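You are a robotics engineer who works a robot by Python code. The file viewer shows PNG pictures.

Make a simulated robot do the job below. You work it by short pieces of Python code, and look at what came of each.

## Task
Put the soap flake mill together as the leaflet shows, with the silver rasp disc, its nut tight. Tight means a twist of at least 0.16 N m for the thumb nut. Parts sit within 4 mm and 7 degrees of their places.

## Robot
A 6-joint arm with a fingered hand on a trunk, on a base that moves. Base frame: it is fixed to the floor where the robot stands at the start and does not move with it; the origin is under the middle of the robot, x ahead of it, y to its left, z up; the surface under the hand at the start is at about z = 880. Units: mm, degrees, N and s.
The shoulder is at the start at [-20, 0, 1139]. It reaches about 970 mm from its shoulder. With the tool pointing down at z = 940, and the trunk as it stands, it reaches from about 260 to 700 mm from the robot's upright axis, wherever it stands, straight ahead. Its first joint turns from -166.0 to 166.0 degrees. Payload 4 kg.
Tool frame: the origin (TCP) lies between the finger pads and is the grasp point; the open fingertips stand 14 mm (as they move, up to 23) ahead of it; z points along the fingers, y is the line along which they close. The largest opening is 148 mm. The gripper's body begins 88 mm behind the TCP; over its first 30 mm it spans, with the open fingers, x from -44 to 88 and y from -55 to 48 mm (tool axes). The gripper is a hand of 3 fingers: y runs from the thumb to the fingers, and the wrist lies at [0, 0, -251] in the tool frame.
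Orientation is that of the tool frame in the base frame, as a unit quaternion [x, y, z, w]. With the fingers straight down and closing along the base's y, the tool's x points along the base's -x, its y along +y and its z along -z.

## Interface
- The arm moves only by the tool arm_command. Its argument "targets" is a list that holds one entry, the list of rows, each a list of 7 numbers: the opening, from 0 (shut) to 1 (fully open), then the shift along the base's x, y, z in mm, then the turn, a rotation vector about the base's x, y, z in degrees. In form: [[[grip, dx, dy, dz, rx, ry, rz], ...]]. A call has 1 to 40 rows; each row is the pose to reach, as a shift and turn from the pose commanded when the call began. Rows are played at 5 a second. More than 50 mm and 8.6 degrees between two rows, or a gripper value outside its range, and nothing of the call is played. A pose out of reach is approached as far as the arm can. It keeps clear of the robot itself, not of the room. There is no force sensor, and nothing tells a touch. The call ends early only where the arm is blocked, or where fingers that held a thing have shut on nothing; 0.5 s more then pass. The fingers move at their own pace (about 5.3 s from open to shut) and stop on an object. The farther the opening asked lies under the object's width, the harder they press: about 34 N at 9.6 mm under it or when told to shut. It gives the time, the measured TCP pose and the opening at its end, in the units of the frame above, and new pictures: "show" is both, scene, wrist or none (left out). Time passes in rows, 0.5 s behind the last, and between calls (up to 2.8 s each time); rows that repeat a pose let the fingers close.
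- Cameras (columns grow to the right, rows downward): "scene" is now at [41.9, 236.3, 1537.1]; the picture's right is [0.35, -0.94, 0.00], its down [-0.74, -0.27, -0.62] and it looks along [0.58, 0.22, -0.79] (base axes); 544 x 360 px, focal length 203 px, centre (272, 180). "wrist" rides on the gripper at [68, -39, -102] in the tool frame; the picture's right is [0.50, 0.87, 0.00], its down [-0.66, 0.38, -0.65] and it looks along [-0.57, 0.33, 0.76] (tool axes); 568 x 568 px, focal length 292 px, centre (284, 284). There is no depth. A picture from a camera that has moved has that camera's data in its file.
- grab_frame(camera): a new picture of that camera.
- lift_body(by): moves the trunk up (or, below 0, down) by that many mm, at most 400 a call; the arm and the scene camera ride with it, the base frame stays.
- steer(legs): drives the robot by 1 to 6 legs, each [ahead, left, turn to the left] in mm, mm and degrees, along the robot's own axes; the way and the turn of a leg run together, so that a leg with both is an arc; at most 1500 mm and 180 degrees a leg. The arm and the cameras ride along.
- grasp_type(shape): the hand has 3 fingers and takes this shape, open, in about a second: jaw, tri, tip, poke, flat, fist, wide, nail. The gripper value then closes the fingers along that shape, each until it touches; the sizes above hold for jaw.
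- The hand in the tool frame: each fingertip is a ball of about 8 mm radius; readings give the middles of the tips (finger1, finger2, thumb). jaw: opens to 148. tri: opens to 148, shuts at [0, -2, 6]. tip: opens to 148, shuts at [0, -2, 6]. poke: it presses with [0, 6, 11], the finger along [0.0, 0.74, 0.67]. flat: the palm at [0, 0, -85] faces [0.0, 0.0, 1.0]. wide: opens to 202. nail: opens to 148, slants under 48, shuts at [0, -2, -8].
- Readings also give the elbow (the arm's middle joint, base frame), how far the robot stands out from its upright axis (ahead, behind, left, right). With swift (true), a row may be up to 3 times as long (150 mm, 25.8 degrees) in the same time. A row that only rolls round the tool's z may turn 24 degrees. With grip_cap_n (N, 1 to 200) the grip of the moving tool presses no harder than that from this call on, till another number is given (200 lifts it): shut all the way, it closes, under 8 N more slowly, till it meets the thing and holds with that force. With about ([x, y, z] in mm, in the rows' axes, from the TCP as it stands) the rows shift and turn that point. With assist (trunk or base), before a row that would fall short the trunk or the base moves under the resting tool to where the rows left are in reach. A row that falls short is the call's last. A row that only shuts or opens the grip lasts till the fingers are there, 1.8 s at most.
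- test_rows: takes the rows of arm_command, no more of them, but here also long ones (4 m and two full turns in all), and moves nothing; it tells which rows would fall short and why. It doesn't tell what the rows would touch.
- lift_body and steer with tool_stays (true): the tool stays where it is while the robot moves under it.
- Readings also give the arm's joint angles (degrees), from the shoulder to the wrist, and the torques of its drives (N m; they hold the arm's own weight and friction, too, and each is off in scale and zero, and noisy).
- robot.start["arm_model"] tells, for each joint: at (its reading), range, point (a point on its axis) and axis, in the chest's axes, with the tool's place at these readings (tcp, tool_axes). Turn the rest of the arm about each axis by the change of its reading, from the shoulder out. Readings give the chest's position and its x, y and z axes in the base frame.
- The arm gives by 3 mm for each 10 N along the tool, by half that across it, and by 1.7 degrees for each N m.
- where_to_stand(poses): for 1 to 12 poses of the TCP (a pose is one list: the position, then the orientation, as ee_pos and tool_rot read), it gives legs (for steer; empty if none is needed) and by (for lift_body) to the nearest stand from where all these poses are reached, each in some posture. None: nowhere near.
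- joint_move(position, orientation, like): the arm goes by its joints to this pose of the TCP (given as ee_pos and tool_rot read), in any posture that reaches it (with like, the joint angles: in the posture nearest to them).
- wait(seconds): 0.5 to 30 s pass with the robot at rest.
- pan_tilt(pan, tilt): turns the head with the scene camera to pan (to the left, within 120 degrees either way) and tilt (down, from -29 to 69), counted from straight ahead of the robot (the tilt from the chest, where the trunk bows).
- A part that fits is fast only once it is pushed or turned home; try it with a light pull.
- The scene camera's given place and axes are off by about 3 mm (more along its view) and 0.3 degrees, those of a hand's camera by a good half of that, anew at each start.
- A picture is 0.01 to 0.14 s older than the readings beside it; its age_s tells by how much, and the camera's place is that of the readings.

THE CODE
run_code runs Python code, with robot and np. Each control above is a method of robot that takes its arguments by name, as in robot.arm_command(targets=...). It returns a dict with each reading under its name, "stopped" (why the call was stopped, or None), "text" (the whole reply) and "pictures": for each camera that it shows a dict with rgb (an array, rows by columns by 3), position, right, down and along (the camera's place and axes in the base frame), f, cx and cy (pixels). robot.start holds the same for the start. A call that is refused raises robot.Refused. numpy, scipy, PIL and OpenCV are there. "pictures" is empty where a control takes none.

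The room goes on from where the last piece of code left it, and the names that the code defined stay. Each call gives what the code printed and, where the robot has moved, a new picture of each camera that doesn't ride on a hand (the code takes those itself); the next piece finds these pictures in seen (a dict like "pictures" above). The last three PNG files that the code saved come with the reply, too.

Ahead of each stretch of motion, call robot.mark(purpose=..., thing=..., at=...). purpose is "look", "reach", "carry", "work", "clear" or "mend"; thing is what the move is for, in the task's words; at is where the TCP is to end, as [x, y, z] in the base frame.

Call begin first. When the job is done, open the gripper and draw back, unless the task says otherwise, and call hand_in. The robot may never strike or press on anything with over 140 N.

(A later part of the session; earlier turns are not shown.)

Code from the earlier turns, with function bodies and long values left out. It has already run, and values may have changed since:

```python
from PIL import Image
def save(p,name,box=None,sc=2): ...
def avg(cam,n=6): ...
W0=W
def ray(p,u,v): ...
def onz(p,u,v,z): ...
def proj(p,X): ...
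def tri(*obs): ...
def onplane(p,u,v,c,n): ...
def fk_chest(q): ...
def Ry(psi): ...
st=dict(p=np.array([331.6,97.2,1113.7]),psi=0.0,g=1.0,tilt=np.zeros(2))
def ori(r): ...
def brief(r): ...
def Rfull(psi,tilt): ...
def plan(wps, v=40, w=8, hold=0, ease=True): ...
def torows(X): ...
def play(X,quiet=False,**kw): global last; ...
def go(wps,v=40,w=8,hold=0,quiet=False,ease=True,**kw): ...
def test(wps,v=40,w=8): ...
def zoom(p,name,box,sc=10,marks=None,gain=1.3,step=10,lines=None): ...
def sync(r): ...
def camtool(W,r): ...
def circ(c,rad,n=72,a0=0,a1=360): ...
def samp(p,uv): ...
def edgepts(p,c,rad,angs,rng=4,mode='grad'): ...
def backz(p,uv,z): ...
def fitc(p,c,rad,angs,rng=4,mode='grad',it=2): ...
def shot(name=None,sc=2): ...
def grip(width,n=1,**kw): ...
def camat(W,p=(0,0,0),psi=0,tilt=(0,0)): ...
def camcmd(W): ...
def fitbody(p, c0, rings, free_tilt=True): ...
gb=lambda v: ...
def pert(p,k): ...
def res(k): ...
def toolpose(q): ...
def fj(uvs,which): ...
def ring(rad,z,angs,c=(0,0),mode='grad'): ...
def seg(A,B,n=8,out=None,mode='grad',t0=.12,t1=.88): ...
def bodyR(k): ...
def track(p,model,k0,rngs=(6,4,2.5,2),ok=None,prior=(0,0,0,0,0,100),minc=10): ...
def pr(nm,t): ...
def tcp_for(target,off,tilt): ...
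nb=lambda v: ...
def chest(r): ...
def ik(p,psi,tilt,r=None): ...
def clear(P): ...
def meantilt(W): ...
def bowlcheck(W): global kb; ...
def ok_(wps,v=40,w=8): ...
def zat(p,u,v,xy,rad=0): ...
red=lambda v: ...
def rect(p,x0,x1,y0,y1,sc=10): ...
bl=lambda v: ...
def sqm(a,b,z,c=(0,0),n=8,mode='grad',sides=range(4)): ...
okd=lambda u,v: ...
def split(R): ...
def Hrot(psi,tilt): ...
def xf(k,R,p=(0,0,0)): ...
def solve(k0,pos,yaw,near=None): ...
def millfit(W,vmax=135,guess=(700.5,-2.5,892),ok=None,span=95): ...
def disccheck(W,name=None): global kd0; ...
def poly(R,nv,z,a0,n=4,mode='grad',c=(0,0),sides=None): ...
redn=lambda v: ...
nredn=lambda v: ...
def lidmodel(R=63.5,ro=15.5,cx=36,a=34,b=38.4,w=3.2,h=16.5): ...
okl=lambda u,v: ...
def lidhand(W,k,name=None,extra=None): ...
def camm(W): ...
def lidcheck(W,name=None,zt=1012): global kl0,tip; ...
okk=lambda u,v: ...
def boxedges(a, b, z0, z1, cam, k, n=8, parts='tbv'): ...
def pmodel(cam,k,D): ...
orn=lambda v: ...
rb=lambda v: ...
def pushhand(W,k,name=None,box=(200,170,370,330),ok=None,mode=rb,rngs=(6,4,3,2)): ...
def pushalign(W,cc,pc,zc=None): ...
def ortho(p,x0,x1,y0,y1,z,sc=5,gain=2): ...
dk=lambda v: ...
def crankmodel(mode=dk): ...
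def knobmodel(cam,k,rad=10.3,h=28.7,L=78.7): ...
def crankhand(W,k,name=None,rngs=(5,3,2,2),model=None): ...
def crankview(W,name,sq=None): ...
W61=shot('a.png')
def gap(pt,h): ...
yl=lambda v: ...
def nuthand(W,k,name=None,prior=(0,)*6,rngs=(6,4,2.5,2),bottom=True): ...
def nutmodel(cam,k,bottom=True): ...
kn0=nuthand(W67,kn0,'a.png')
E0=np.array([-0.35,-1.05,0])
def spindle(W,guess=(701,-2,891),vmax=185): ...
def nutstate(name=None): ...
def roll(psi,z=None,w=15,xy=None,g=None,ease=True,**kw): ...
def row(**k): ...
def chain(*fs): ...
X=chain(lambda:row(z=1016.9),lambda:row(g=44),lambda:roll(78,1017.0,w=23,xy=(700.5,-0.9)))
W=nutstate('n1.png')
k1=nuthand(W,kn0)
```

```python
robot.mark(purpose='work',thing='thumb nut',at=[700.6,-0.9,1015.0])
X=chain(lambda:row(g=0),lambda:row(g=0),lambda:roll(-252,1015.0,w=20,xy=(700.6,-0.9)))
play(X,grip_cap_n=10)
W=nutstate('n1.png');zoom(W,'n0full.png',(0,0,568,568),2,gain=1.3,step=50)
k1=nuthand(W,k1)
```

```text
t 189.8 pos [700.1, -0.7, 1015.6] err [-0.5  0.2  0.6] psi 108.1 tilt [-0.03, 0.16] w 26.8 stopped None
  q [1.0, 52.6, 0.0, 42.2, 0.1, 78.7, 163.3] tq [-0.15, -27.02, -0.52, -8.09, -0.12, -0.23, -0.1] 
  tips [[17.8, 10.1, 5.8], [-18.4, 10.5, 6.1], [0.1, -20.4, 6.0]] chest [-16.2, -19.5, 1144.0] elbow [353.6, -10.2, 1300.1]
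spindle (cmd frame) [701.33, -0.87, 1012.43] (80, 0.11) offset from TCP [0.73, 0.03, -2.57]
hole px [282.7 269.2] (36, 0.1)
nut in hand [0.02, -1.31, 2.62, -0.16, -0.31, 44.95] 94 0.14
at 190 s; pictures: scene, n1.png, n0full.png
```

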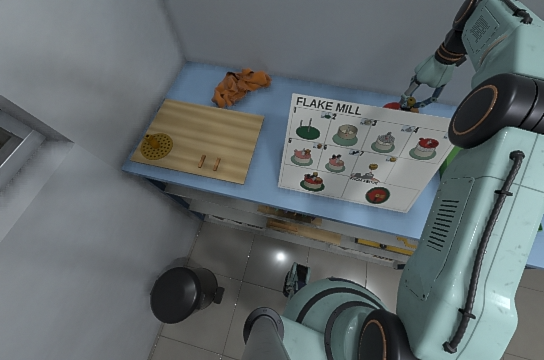

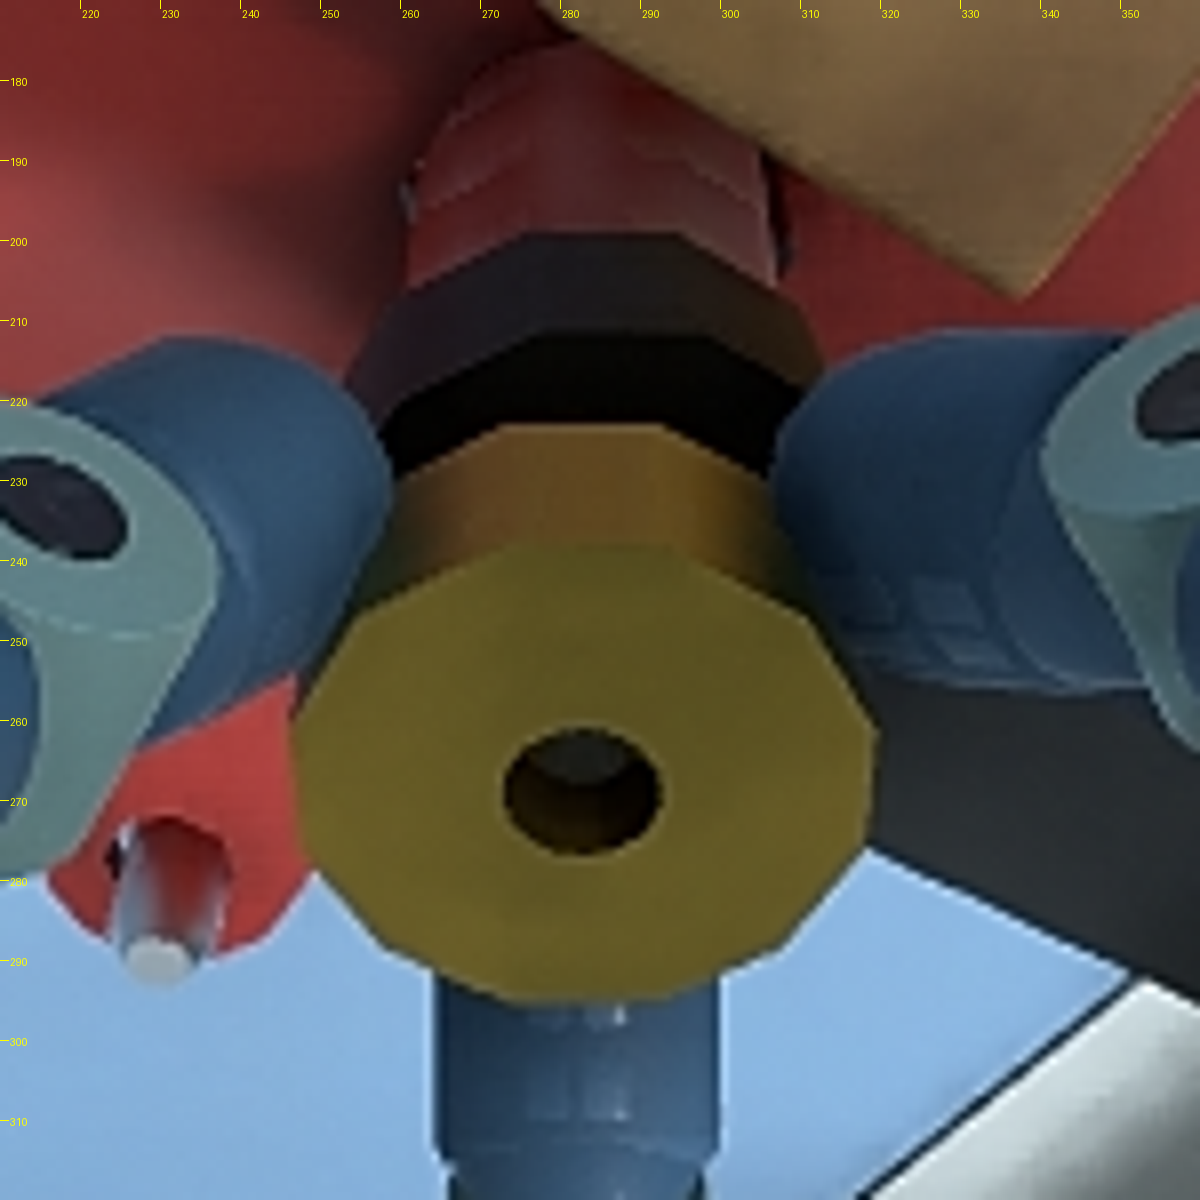

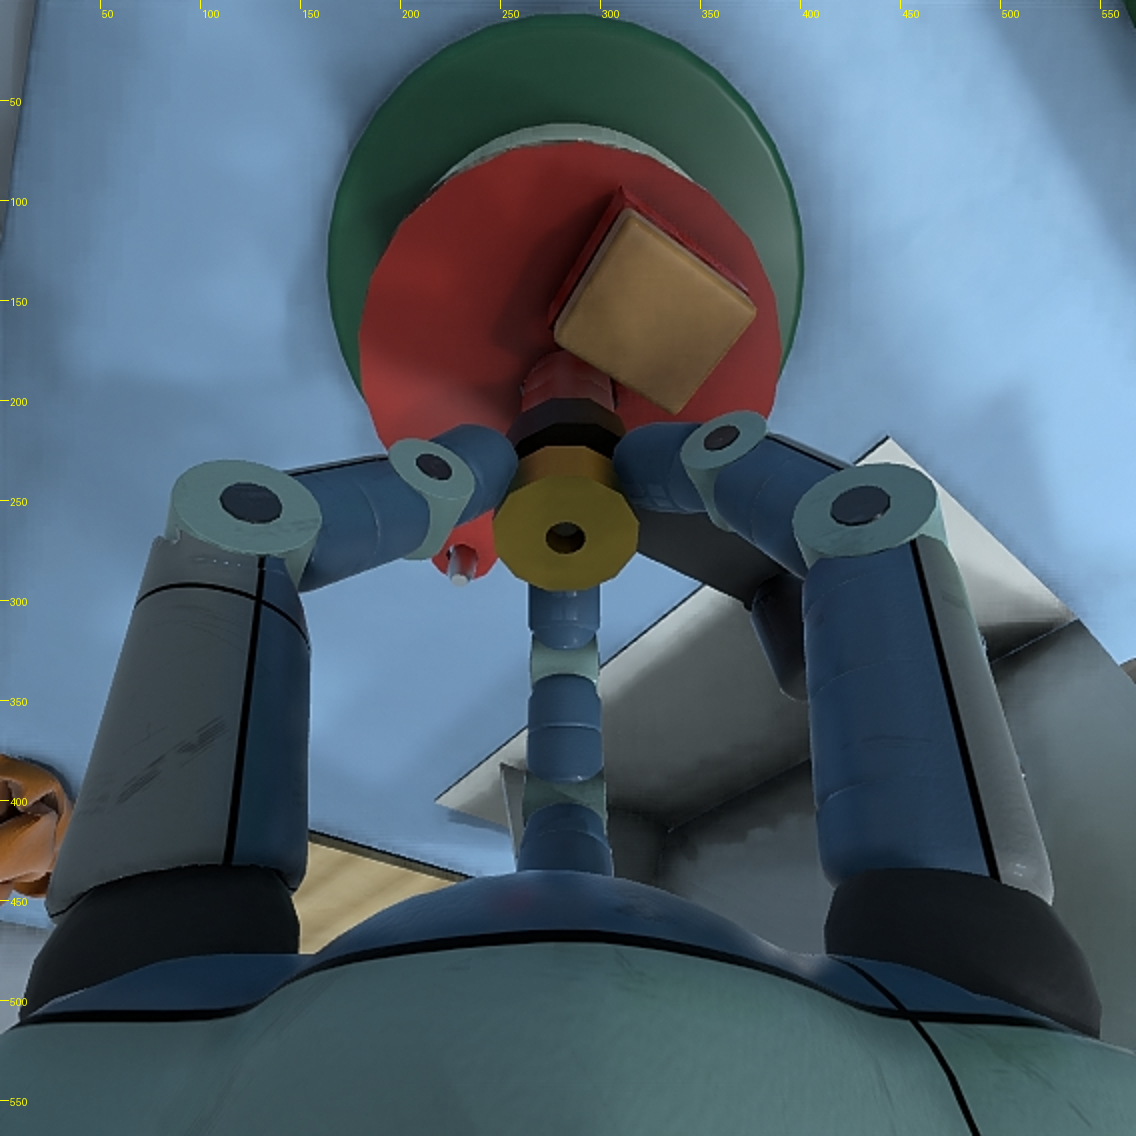

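```python
for k,v in list(globals().items()):
    if isinstance(v,dict) and 'rgb' in v:
        print(k,np.shape(v['rgb']),np.round(v['position']).tolist(),(np.round(v['cmd']['p']).tolist(),float(v['cmd']['psi']),v['r']['time_s']) if 'cmd' in v else '')
import os;print(sorted(os.listdir('.')));print(os.getcwd())
```

```text
S (360, 544, 3) [42.0, 236.0, 1537.0] 
W (568, 568, 3) [759.0, -54.0, 1117.0] ([701.0, -1.0, 1015.0], -252.0, 189.8)
W0 (568, 568, 3) [265.0, 57.0, 1217.0] 
S0 (360, 544, 3) [42.0, 236.0, 1537.0] 
p (568, 568, 3) [724.0, -74.0, 1138.0] 
S1 (360, 544, 3) [27.0, 231.0, 1520.0] 
W1 (568, 568, 3) [394.0, -254.0, 1326.0] 
S2 (360, 544, 3) [27.0, 231.0, 1520.0] 
W2 (568, 568, 3) [426.0, -186.0, 1327.0] 
S3 (360, 544, 3) [41.0, 285.0, 1520.0] 
W3 (568, 568, 3) [635.0, -54.0, 1170.0] ([696.0, -5.0, 1068.0], 10.0, 9.9)
W3b (568, 568, 3) [635.0, -54.0, 1170.0] ([696.0, -5.0, 1068.0], 10.0, 9.9)
Wx (568, 568, 3) [729.0, 7.0, 1167.0] ([650.0, -0.0, 1065.0], -205.0, 153.4)
W4 (568, 568, 3) [620.0, 34.0, 1170.0] ([680.0, 85.0, 1070.0], 10.0, 11.0)
W5 (568, 568, 3) [330.0, 461.0, 1112.0] ([390.0, 512.0, 1010.0], 10.0, 14.7)
W6 (568, 568, 3) [333.0, 461.0, 1036.0] ([394.0, 511.0, 934.0], 10.0, 16.0)
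W7 (568, 568, 3) [333.0, 461.0, 1036.0] ([394.0, 511.0, 934.0], 10.0, 17.3)
W8 (568, 568, 3) [345.0, 459.0, 1111.0] ([405.0, 508.0, 1010.0], 10.0, 18.6)
W3c (568, 568, 3) [634.0, -54.0, 1169.0] ([696.0, -5.0, 1068.0], 10.0, 9.9)
W9 (568, 568, 3) [565.0, 240.0, 1174.0] ([624.0, 290.0, 1072.0], 9.984162332183278, 21.0)
S4 (360, 544, 3) [41.0, 285.0, 1520.0] 
W10 (568, 568, 3) [597.0, 231.0, 1059.0] ([615.0, 306.0, 955.0], 45.00000000000001, 24.7)
W11 (568, 568, 3) [597.0, 230.0, 1015.0] ([615.0, 306.0, 912.0], 45.0, 27.3)
W12 (568, 568, 3) [619.0, 134.0, 1041.0] ([668.0, 195.0, 938.0], 20.000000000000004, 30.2)
W13 (568, 568, 3) [647.0, -64.0, 1149.0] ([706.0, -6.0, 1051.0], 10.0, 33.3)
S5 (360, 544, 3) [42.0, 285.0, 1520.0] 
W14 (568, 568, 3) [646.0, -60.0, 1146.0] ([703.0, -4.0, 1048.0], 10.0, 33.9)
W15 (568, 568, 3) [646.0, -60.0, 1136.0] ([702.0, -4.0, 1035.0], 10.0, 35.1)
W16 (568, 568, 3) [644.0, -60.0, 1096.0] ([701.0, -4.0, 995.0], 10.0, 36.8)
W17 (568, 568, 3) [642.0, -61.0, 1030.0] ([700.0, -4.0, 930.0], 10.0, 39.1)
W18 (568, 568, 3) [640.0, -55.0, 1145.0] ([698.0, -2.0, 1042.0], 10.0, 42.0)
W19 (568, 568, 3) [381.0, 512.0, 1135.0] ([440.0, 560.0, 1035.0], 10.0, 45.5)
W20 (568, 568, 3) [347.0, 700.0, 1136.0] ([406.0, 751.0, 1034.0], 9.98416233218328, 53.3)
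S6 (360, 544, 3) [6.0, 473.0, 1521.0] 
W21 (568, 568, 3) [363.0, 740.0, 1063.0] ([425.0, 795.0, 966.0], 10.0, 54.6)
W22 (568, 568, 3) [366.0, 742.0, 1017.0] ([426.0, 797.0, 920.0], 10.0, 57.5)
W23 (568, 568, 3) [348.0, 679.0, 1138.0] ([408.0, 735.0, 1040.0], 10.0, 59.6)
W24 (568, 568, 3) [389.0, 428.0, 1139.0] ([449.0, 481.0, 1038.0], 10.098332935165718, 63.0)
W25 (568, 568, 3) [655.0, -67.0, 1148.0] ([703.0, -4.0, 1048.0], 19.061608535688883, 67.5)
W26 (568, 568, 3) [656.0, -65.0, 1133.0] ([704.0, -3.0, 1031.0], 19.0616085327013, 68.8)
W27 (568, 568, 3) [656.0, -65.0, 1075.0] ([703.0, -3.0, 973.0], 19.061608524095874, 71.1)
W28 (568, 568, 3) [655.0, -65.0, 1062.0] ([702.0, -3.0, 960.0], 19.061608537858234, 72.2)
W29 (568, 568, 3) [646.0, -62.0, 1144.0] ([698.0, -2.0, 1042.0], 19.0, 74.6)
W30 (568, 568, 3) [393.0, 467.0, 1119.0] ([470.0, 482.0, 1015.0], -19.799999999999997, 78.0)
W31 (568, 568, 3) [368.0, 639.0, 1116.0] ([444.0, 652.0, 1014.0], -19.923033196794943, 80.0)
W32 (568, 568, 3) [392.0, 650.0, 1020.0] ([466.0, 666.0, 915.0], -19.8, 81.6)
W33 (568, 568, 3) [392.0, 652.0, 1014.0] ([465.0, 669.0, 906.0], -19.5, 84.2)
W34 (568, 568, 3) [366.0, 644.0, 1065.0] ([440.0, 660.0, 962.0], -19.5, 86.2)
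W35 (568, 568, 3) [395.0, 469.0, 1066.0] ([468.0, 484.0, 964.0], -19.584292485834958, 89.0)
W36 (568, 568, 3) [696.0, 23.0, 1147.0] ([712.0, -44.0, 1039.0], -104.16423093299318, 93.9)
W37 (568, 568, 3) [688.0, 28.0, 1125.0] ([708.0, -41.0, 1018.0], -103.23326096438743, 95.2)
W38 (568, 568, 3) [692.0, 28.0, 1109.0] ([709.0, -42.0, 1004.0], -103.61868473071023, 96.3)
W39 (568, 568, 3) [690.0, 29.0, 1097.0] ([708.0, -42.0, 993.0], -103.91473046407727, 97.4)
W40 (568, 568, 3) [690.0, 28.0, 1076.0] ([709.0, -42.0, 969.0], -103.54508027945121, 99.1)
W41 (568, 568, 3) [691.0, 28.0, 1070.0] ([709.0, -42.0, 960.0], -103.54508027945121, 100.2)
W42 (568, 568, 3) [666.0, 118.0, 1152.0] ([690.0, 45.0, 1048.0], -100.0, 104.2)
W43 (568, 568, 3) [488.0, 558.0, 1063.0] ([511.0, 486.0, 962.0], -100.6, 107.3)
W44 (568, 568, 3) [487.0, 561.0, 1030.0] ([512.0, 488.0, 927.0], -101.12275042660542, 110.7)
S7 (360, 544, 3) [51.0, 214.0, 1521.0] 
W45 (568, 568, 3) [503.0, 471.0, 1043.0] ([571.0, 434.0, 940.0], -60.60000000000001, 113.2)
W46 (568, 568, 3) [504.0, 470.0, 1019.0] ([572.0, 433.0, 917.0], -60.0, 116.3)
W47 (568, 568, 3) [636.0, 228.0, 1089.0] ([672.0, 160.0, 985.0], -92.0, 119.9)
W48 (568, 568, 3) [693.0, 22.0, 1114.0] ([711.0, -46.0, 1008.0], -105.47522066003724, 123.1)
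W49 (568, 568, 3) [690.0, 24.0, 1109.0] ([709.0, -44.0, 1001.0], -105.47522066003724, 123.8)
W50 (568, 568, 3) [690.0, 24.0, 1098.0] ([709.0, -45.0, 992.0], -105.47522066003724, 124.8)
W51 (568, 568, 3) [689.0, 23.0, 1081.0] ([708.0, -45.0, 973.0], -105.47522066003724, 126.5)
W52 (568, 568, 3) [682.0, 49.0, 1148.0] ([702.0, -25.0, 1045.0], -105.0, 128.9)
W53 (568, 568, 3) [220.0, 582.0, 1067.0] ([264.0, 664.0, 975.0], 28.999999999999996, 133.8)
W54 (568, 568, 3) [230.0, 605.0, 1012.0] ([274.0, 686.0, 921.0], 29.0, 135.6)
W55 (568, 568, 3) [230.0, 605.0, 1012.0] ([274.0, 686.0, 921.0], 29.0, 137.2)
W56 (568, 568, 3) [236.0, 575.0, 1067.0] ([280.0, 655.0, 975.0], 29.0, 139.2)
W57 (568, 568, 3) [711.0, -34.0, 1152.0] ([624.0, -21.0, 1055.0], -219.76616895368772, 146.2)
W58 (568, 568, 3) [710.0, -28.0, 1124.0] ([623.0, -17.0, 1027.0], -219.33411276678657, 148.1)
W59 (568, 568, 3) [711.0, -30.0, 1117.0] ([624.0, -19.0, 1020.0], -219.33411276678657, 149.4)
W60 (568, 568, 3) [711.0, -30.0, 1108.0] ([624.0, -18.0, 1012.0], -219.33411276678657, 150.7)
W61 (568, 568, 3) [729.0, 7.0, 1167.0] ([650.0, -0.0, 1065.0], -205.0, 153.4)
W62 (568, 568, 3) [183.0, 540.0, 1057.0] ([262.0, 553.0, 955.0], -20.000000000000004, 158.8)
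W63 (568, 568, 3) [185.0, 534.0, 1013.0] ([261.0, 552.0, 908.0], -19.0, 160.7)
W64 (568, 568, 3) [183.0, 537.0, 1008.0] ([259.0, 553.0, 905.0], -19.0, 162.6)
W65 (568, 568, 3) [183.0, 537.0, 1008.0] ([259.0, 553.0, 904.0], -19.0, 164.2)
W66 (568, 568, 3) [184.0, 537.0, 1034.0] ([259.0, 553.0, 932.0], -19.0, 165.3)
W67 (568, 568, 3) [723.0, -76.0, 1140.0] ([700.0, -1.0, 1036.0], 78.00000000000001, 171.1)
W68 (568, 568, 3) [728.0, -75.0, 1134.0] ([702.0, -0.0, 1030.0], 78.00000000000001, 171.9)
W69 (568, 568, 3) [726.0, -76.0, 1131.0] ([700.0, -1.0, 1028.0], 78.00000000000001, 172.3)
W70 (568, 568, 3) [724.0, -76.0, 1126.0] ([700.0, -1.0, 1023.0], 78.00000000000001, 173.2)
['.link', '.mark', '.new', '.shown', 'a.png', 'b.png', 'c.png', 'n0.png', 'n0full.png', 'n1.png', 'now.json', 'pics', 'printed.txt']
/workdir/runs/start0
at 190 s; pictures: none, as the robot has not moved
```

```python
ims=[]
for n in ('W0','W1','W2','W5','W6','W8','W19','W30','W34','W35','W43','W44','W53','W56','W62'):
    P=globals()[n];u=proj(P,np.array([259,553,900.]))
    u=np.ravel(u);d=np.array([259,553,900.])-np.array(P['position'])
    if 10<u[0]<558 and 10<u[1]<558 and d@np.array(P['along'])>0:
        print(n,u.round(),np.linalg.norm(d).round(),np.degrees(np.arctan2(-d[2],np.hypot(*d[:2]))).round())
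        h=int(292*35/ (d@np.array(P['along'])))
        a=np.clip(np.asarray(P['rgb'],float)*1.4,0,255).astype(np.uint8)
        ims.append(Image.fromarray(a).crop((int(u[0])-h,int(u[1])-h,int(u[0])+h,int(u[1])+h)).resize((400,400),Image.BICUBIC))
M=Image.new('RGB',(1200,400*((len(ims)+2)//3)))
for i,im in enumerate(ims):M.paste(im,(400*(i%3),400*(i//3)))
M.save('a.png');zoom(W0,'b.png',(0,0,568,568),2,step=50)
```

```text
W5 [492.  44.] 242.0 61.0
W8 [522.  18.] 247.0 59.0
W62 [282. 206.] 175.0 64.0
at 190 s; pictures: a.png, b.png
```

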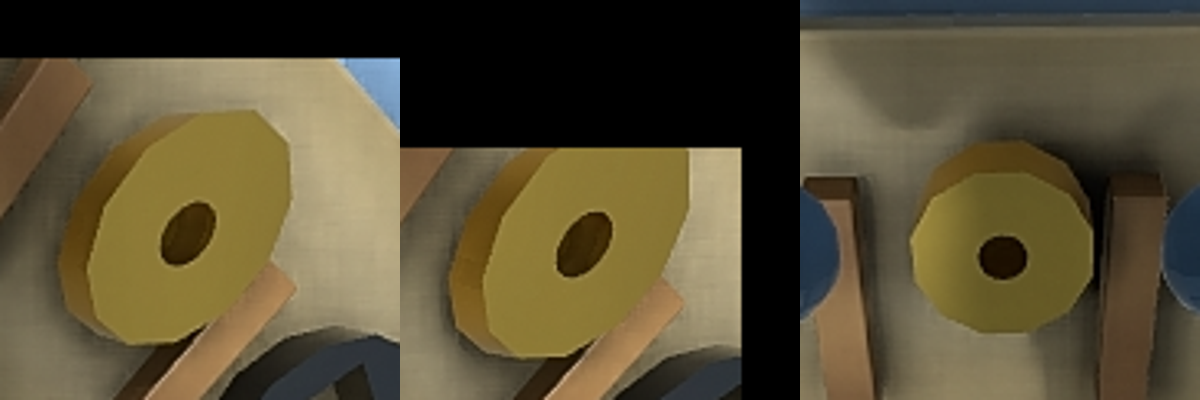

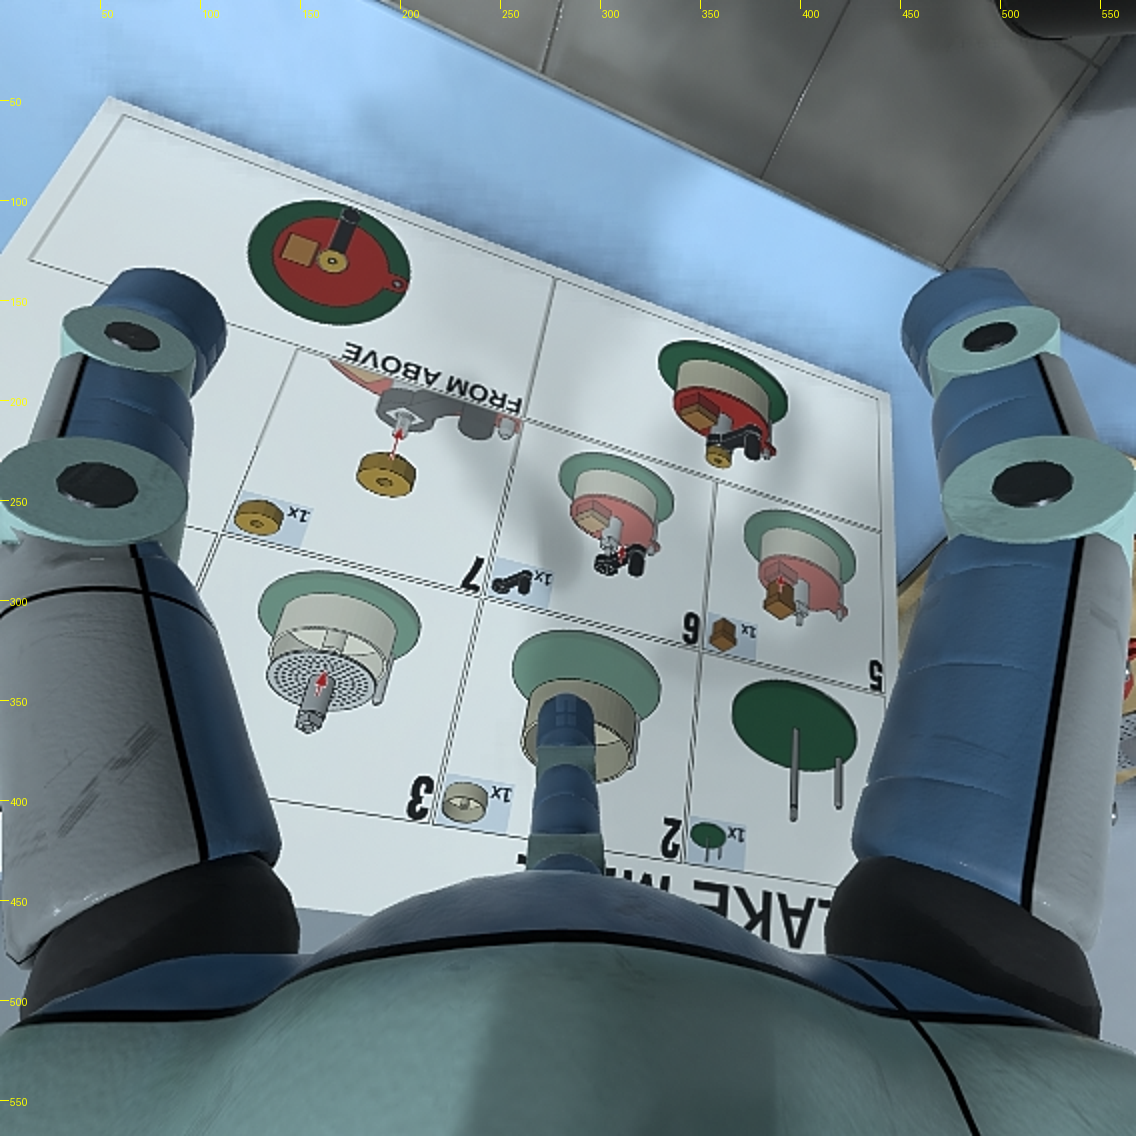

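```python
a=Image.fromarray(np.clip(np.asarray(W0['rgb'],float)*1.1,0,255).astype(np.uint8))
M=Image.new('RGB',(1400,900))
M.paste(a.crop((165,180,235,270)).rotate(180).resize((700,900),Image.LANCZOS),(0,0))
M.paste(a.crop((343,197,378,242)).rotate(180).resize((700,900),Image.LANCZOS),(700,0));M.save('a.png')
zoom(W61,'b.png',(0,0,568,568),2,step=50)
u=np.ravel(proj(W61,np.array([700.7,-1.4,1000])));zoom(W61,'c.png',(int(u[0])-45,int(u[1])-45,int(u[0])+45,int(u[1])+45),12,gain=1.6)
```

```text
at 190 s; pictures: a.png, b.png, c.png
```

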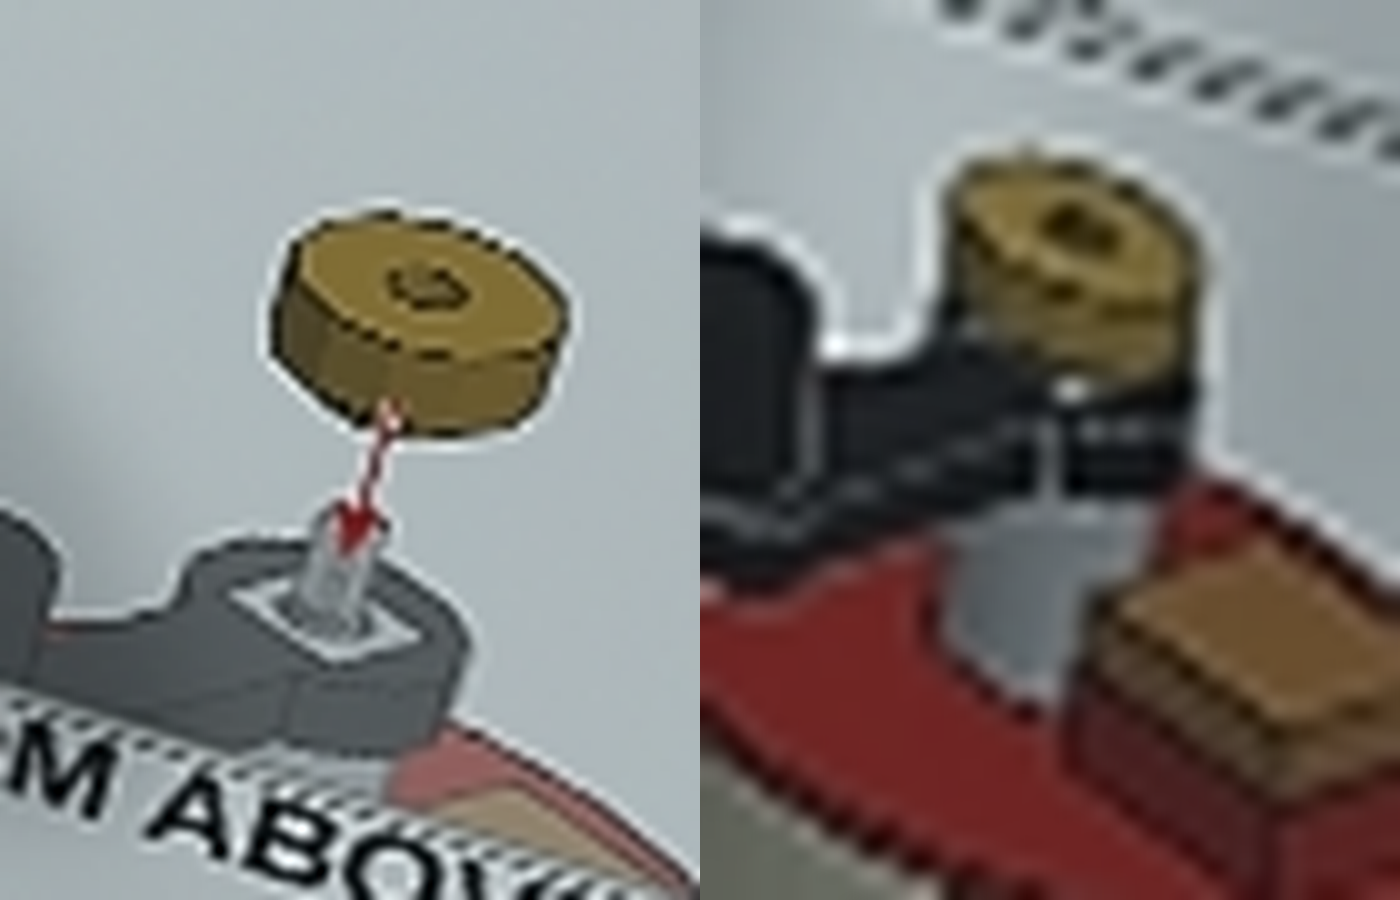

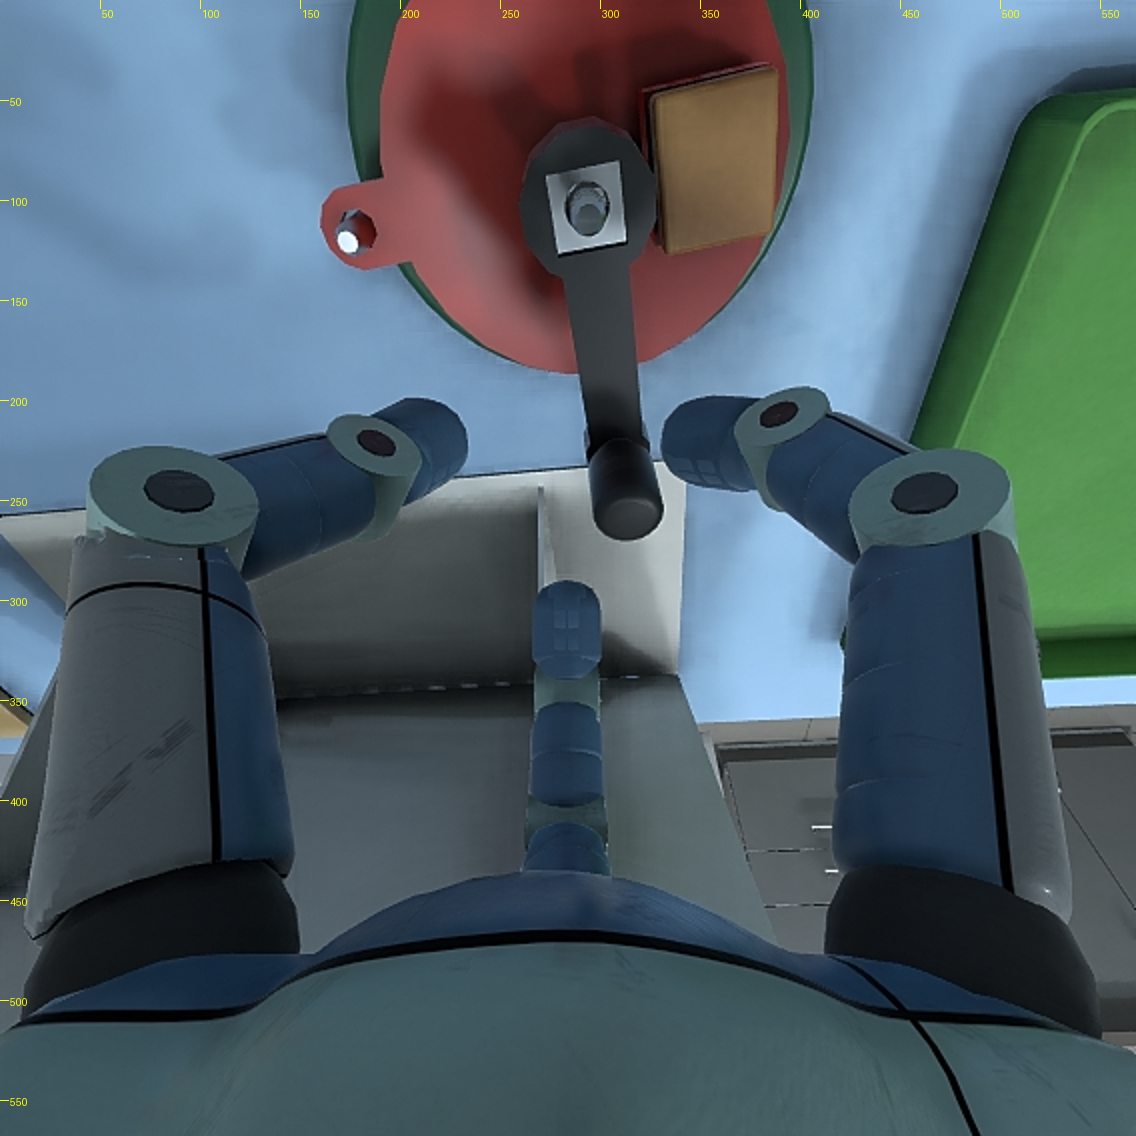

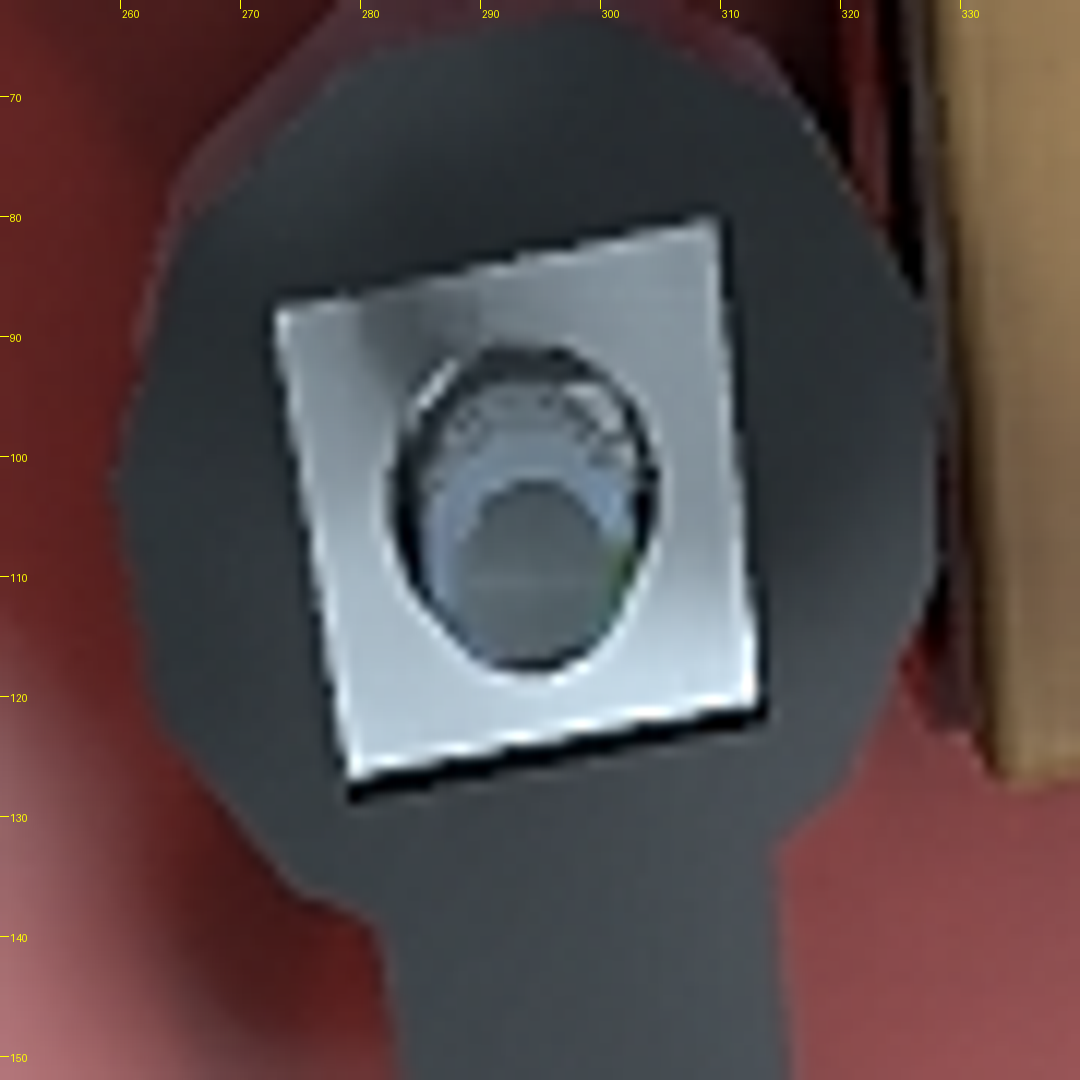

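```python
def stroke(z0,z1,cap=5,ends=(-87,-252),thr=0.09):
    robot.mark(purpose='work',thing='thumb nut',at=[700.7,-0.9,z1])
    X=chain(lambda:row(g=39),lambda:roll(78,z0,w=23,xy=(700.7,-0.9)),lambda:row(g=0),lambda:row(g=0),lambda:roll(ends[0],z0+(z1-z0)*(78-ends[0])/330,w=20))
    r=play(X,grip_cap_n=cap)
    for e in ends[1:]:
        if abs(r['joint torques'][6]+0.12)>thr: print('torque rose');return r
        r=play(roll(e,z0+(z1-z0)*(78-e)/330,w=20))
    return r
stroke(1015.8,1014.6,ends=(-32,-142,-252))
W=nutstate('n1.png');zoom(W,'n0full.png',(0,0,568,568),2,gain=1.3,step=50)
k1=nuthand(W,k1)
```

```text
t 197.1 pos [700.8, -1.4, 1016.1] err [ 0.1 -0.5  0.7] psi -31.7 tilt [0.05, -0.25] w 28.4 stopped None
  q [1.0, 52.4, 0.0, 42.6, 0.2, 78.0, -56.8] tq [-0.69, -26.78, -0.36, -8.53, 0.25, -0.36, -0.13] 
  tips [[19.8, 9.7, 6.1], [-18.4, 10.5, 6.1], [0.3, -21.7, 6.2]] chest [-16.4, -19.5, 1144.0] elbow [353.8, -6.9, 1298.1]
t 198.9 pos [700.5, -1.9, 1016.1] err [-0.2 -1.   1.1] psi -141.9 tilt [-0.04, 0.11] w 27.2 stopped None
  q [1.0, 52.6, 0.0, 42.2, 0.1, 78.5, 53.4] tq [-0.46, -27.49, -0.53, -8.5, 0.17, -0.58, -0.11] 
  tips [[17.7, 10.2, 5.5], [-19.4, 9.5, 6.3], [0.3, -21.7, 6.2]] chest [-16.3, -19.5, 1144.0] elbow [354.6, -10.8, 1296.4]
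t 200.6 pos [700.9, -0.2, 1014.0] err [ 0.2  0.7 -0.6] psi 107.8 tilt [-0.09, 0.07] w 27.1 stopped None
  q [1.0, 52.6, 0.0, 42.2, 0.0, 78.6, 163.6] tq [1.43, -27.36, -0.56, -8.86, -0.38, -0.6, -0.16] 
  tips [[19.8, 10.2, 5.7], [-18.4, 10.7, 6.0], [-0.9, -21.0, 5.9]] chest [-16.4, -19.2, 1144.0] elbow [354.6, -10.8, 1296.4]
spindle (cmd frame) [701.32, -0.46, 1012.62] (79, 0.11) offset from TCP [0.62, 0.44, -1.98]
hole px [282.5 268.7] (36, 0.09)
nut in hand [0.24, -1.31, 2.05, -0.07, -0.05, 45.56] 96 0.14
at 201 s; pictures: scene, n1.png, n0full.png
```

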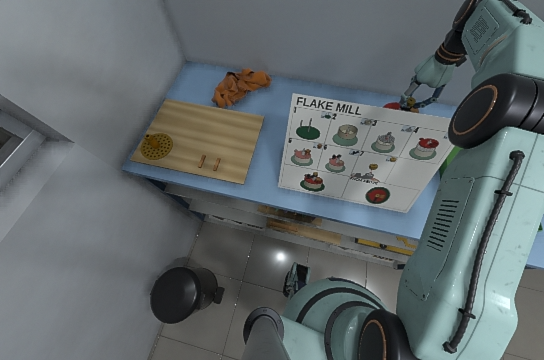

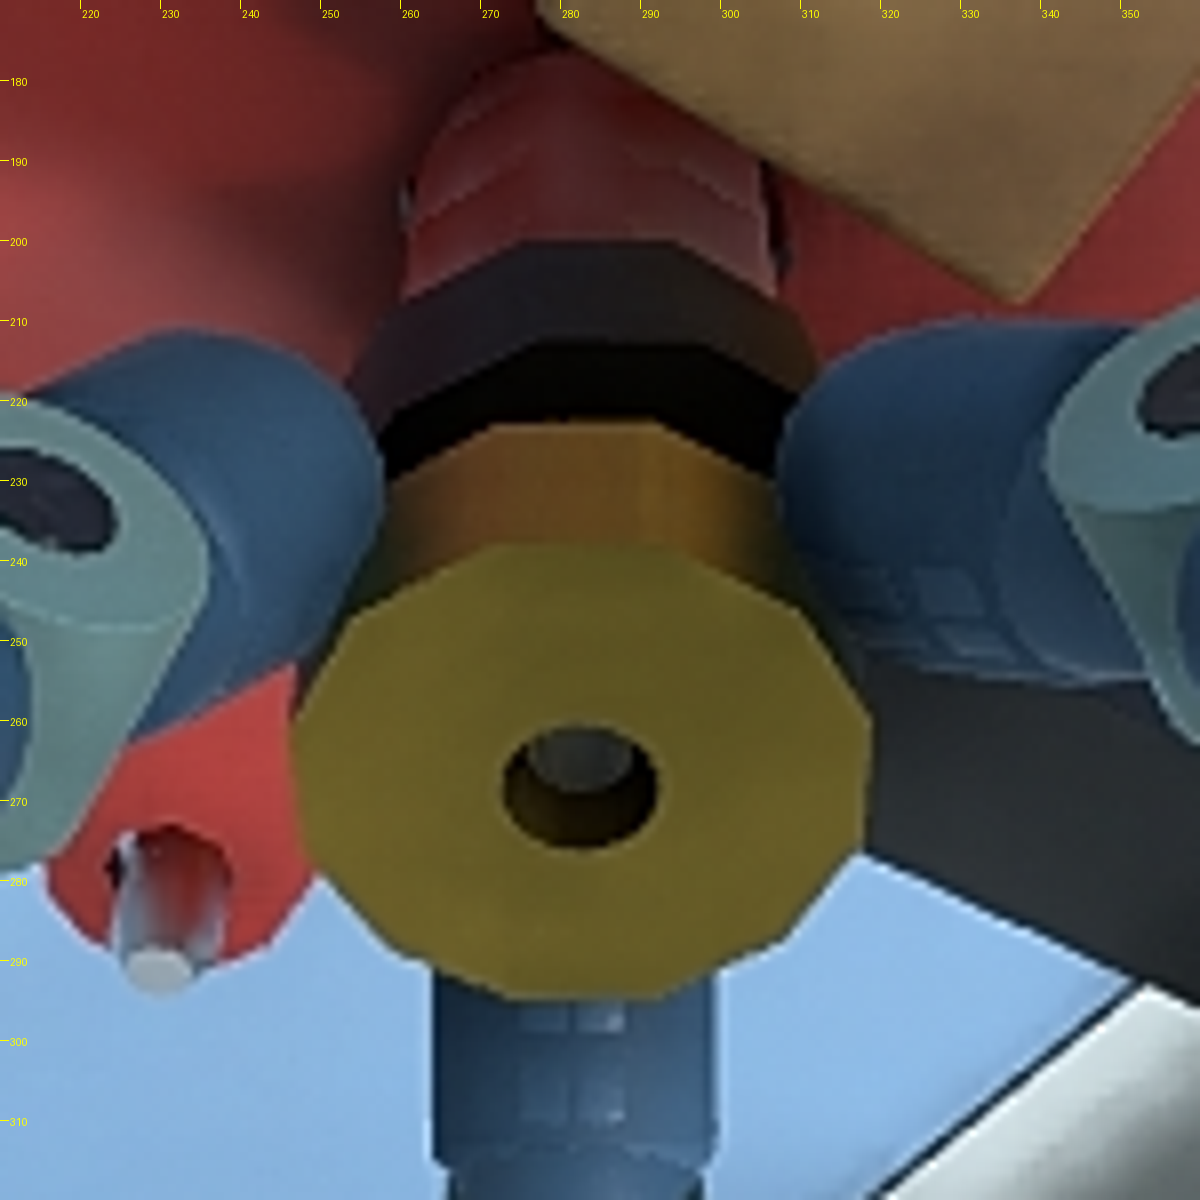

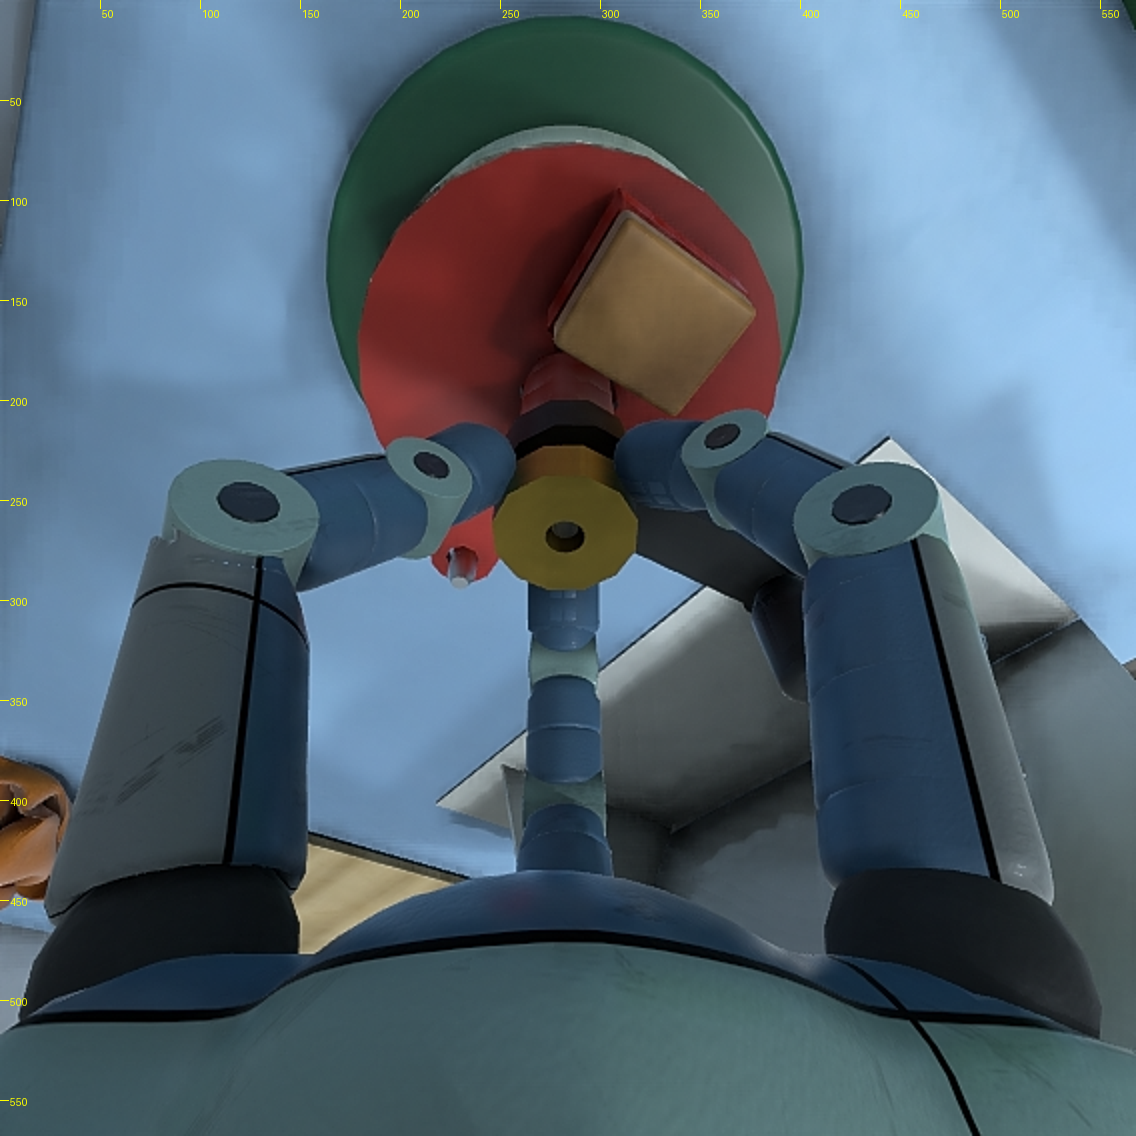

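```python
stroke(1014.6,1013.4,ends=(-32,-142,-252))
W=nutstate('n1.png');zoom(W,'n0full.png',(0,0,568,568),2,gain=1.3,step=50)
k1=nuthand(W,k1)
```

```text
t 207.8 pos [699.5, -2.0, 1014.9] err [-1.2 -1.1  0.7] psi -31.7 tilt [-0.08, 0.14] w 27.8 stopped None
  q [1.0, 52.7, 0.0, 42.2, 0.1, 78.6, -56.8] tq [-0.23, -27.4, -0.5, -8.43, 0.14, -0.42, -0.15] 
  tips [[19.8, 10.2, 5.7], [-18.8, 11.2, 6.4], [-0.9, -21.0, 5.9]] chest [-16.4, -19.5, 1144.0] elbow [358.2, -7.7, 1296.3]
t 209.8 pos [701.4, -0.7, 1014.0] err [0.7 0.2 0.2] psi -142.2 tilt [-0.03, -0.25] w 27.1 stopped None
  q [1.0, 52.2, 0.0, 43.2, 0.0, 77.6, 53.7] tq [1.47, -26.95, -0.54, -8.35, -0.36, -0.59, -0.09] 
  tips [[18.1, 9.8, 6.3], [-19.8, 10.5, 4.8], [-0.9, -21.0, 5.9]] chest [-16.4, -19.3, 1144.0] elbow [355.4, -8.2, 1299.9]
t 211.6 pos [703.4, -1.1, 1013.8] err [ 2.7 -0.2  0.4] psi 108.1 tilt [-0.07, -0.09] w 28.1 stopped None
  q [1.0, 52.7, 0.0, 42.4, 0.1, 78.2, 163.4] tq [0.0, -26.8, -0.53, -8.29, -0.19, -0.06, -0.15] 
  tips [[19.8, 11.3, 6.4], [-20.3, 10.7, 4.7], [-0.9, -21.0, 5.9]] chest [-16.1, -19.4, 1144.0] elbow [355.9, -8.9, 1298.6]
spindle (cmd frame) [700.65, -0.79, 1013.08] (79, 0.1) offset from TCP [-0.05, 0.11, -0.32]
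hole px [283.9 269.9] (36, 0.1)
nut in hand [0.23, -0.66, 2.51, -0.1, -0.39, 47.28] 96 0.11
at 212 s; pictures: scene, n1.png, n0full.png
```

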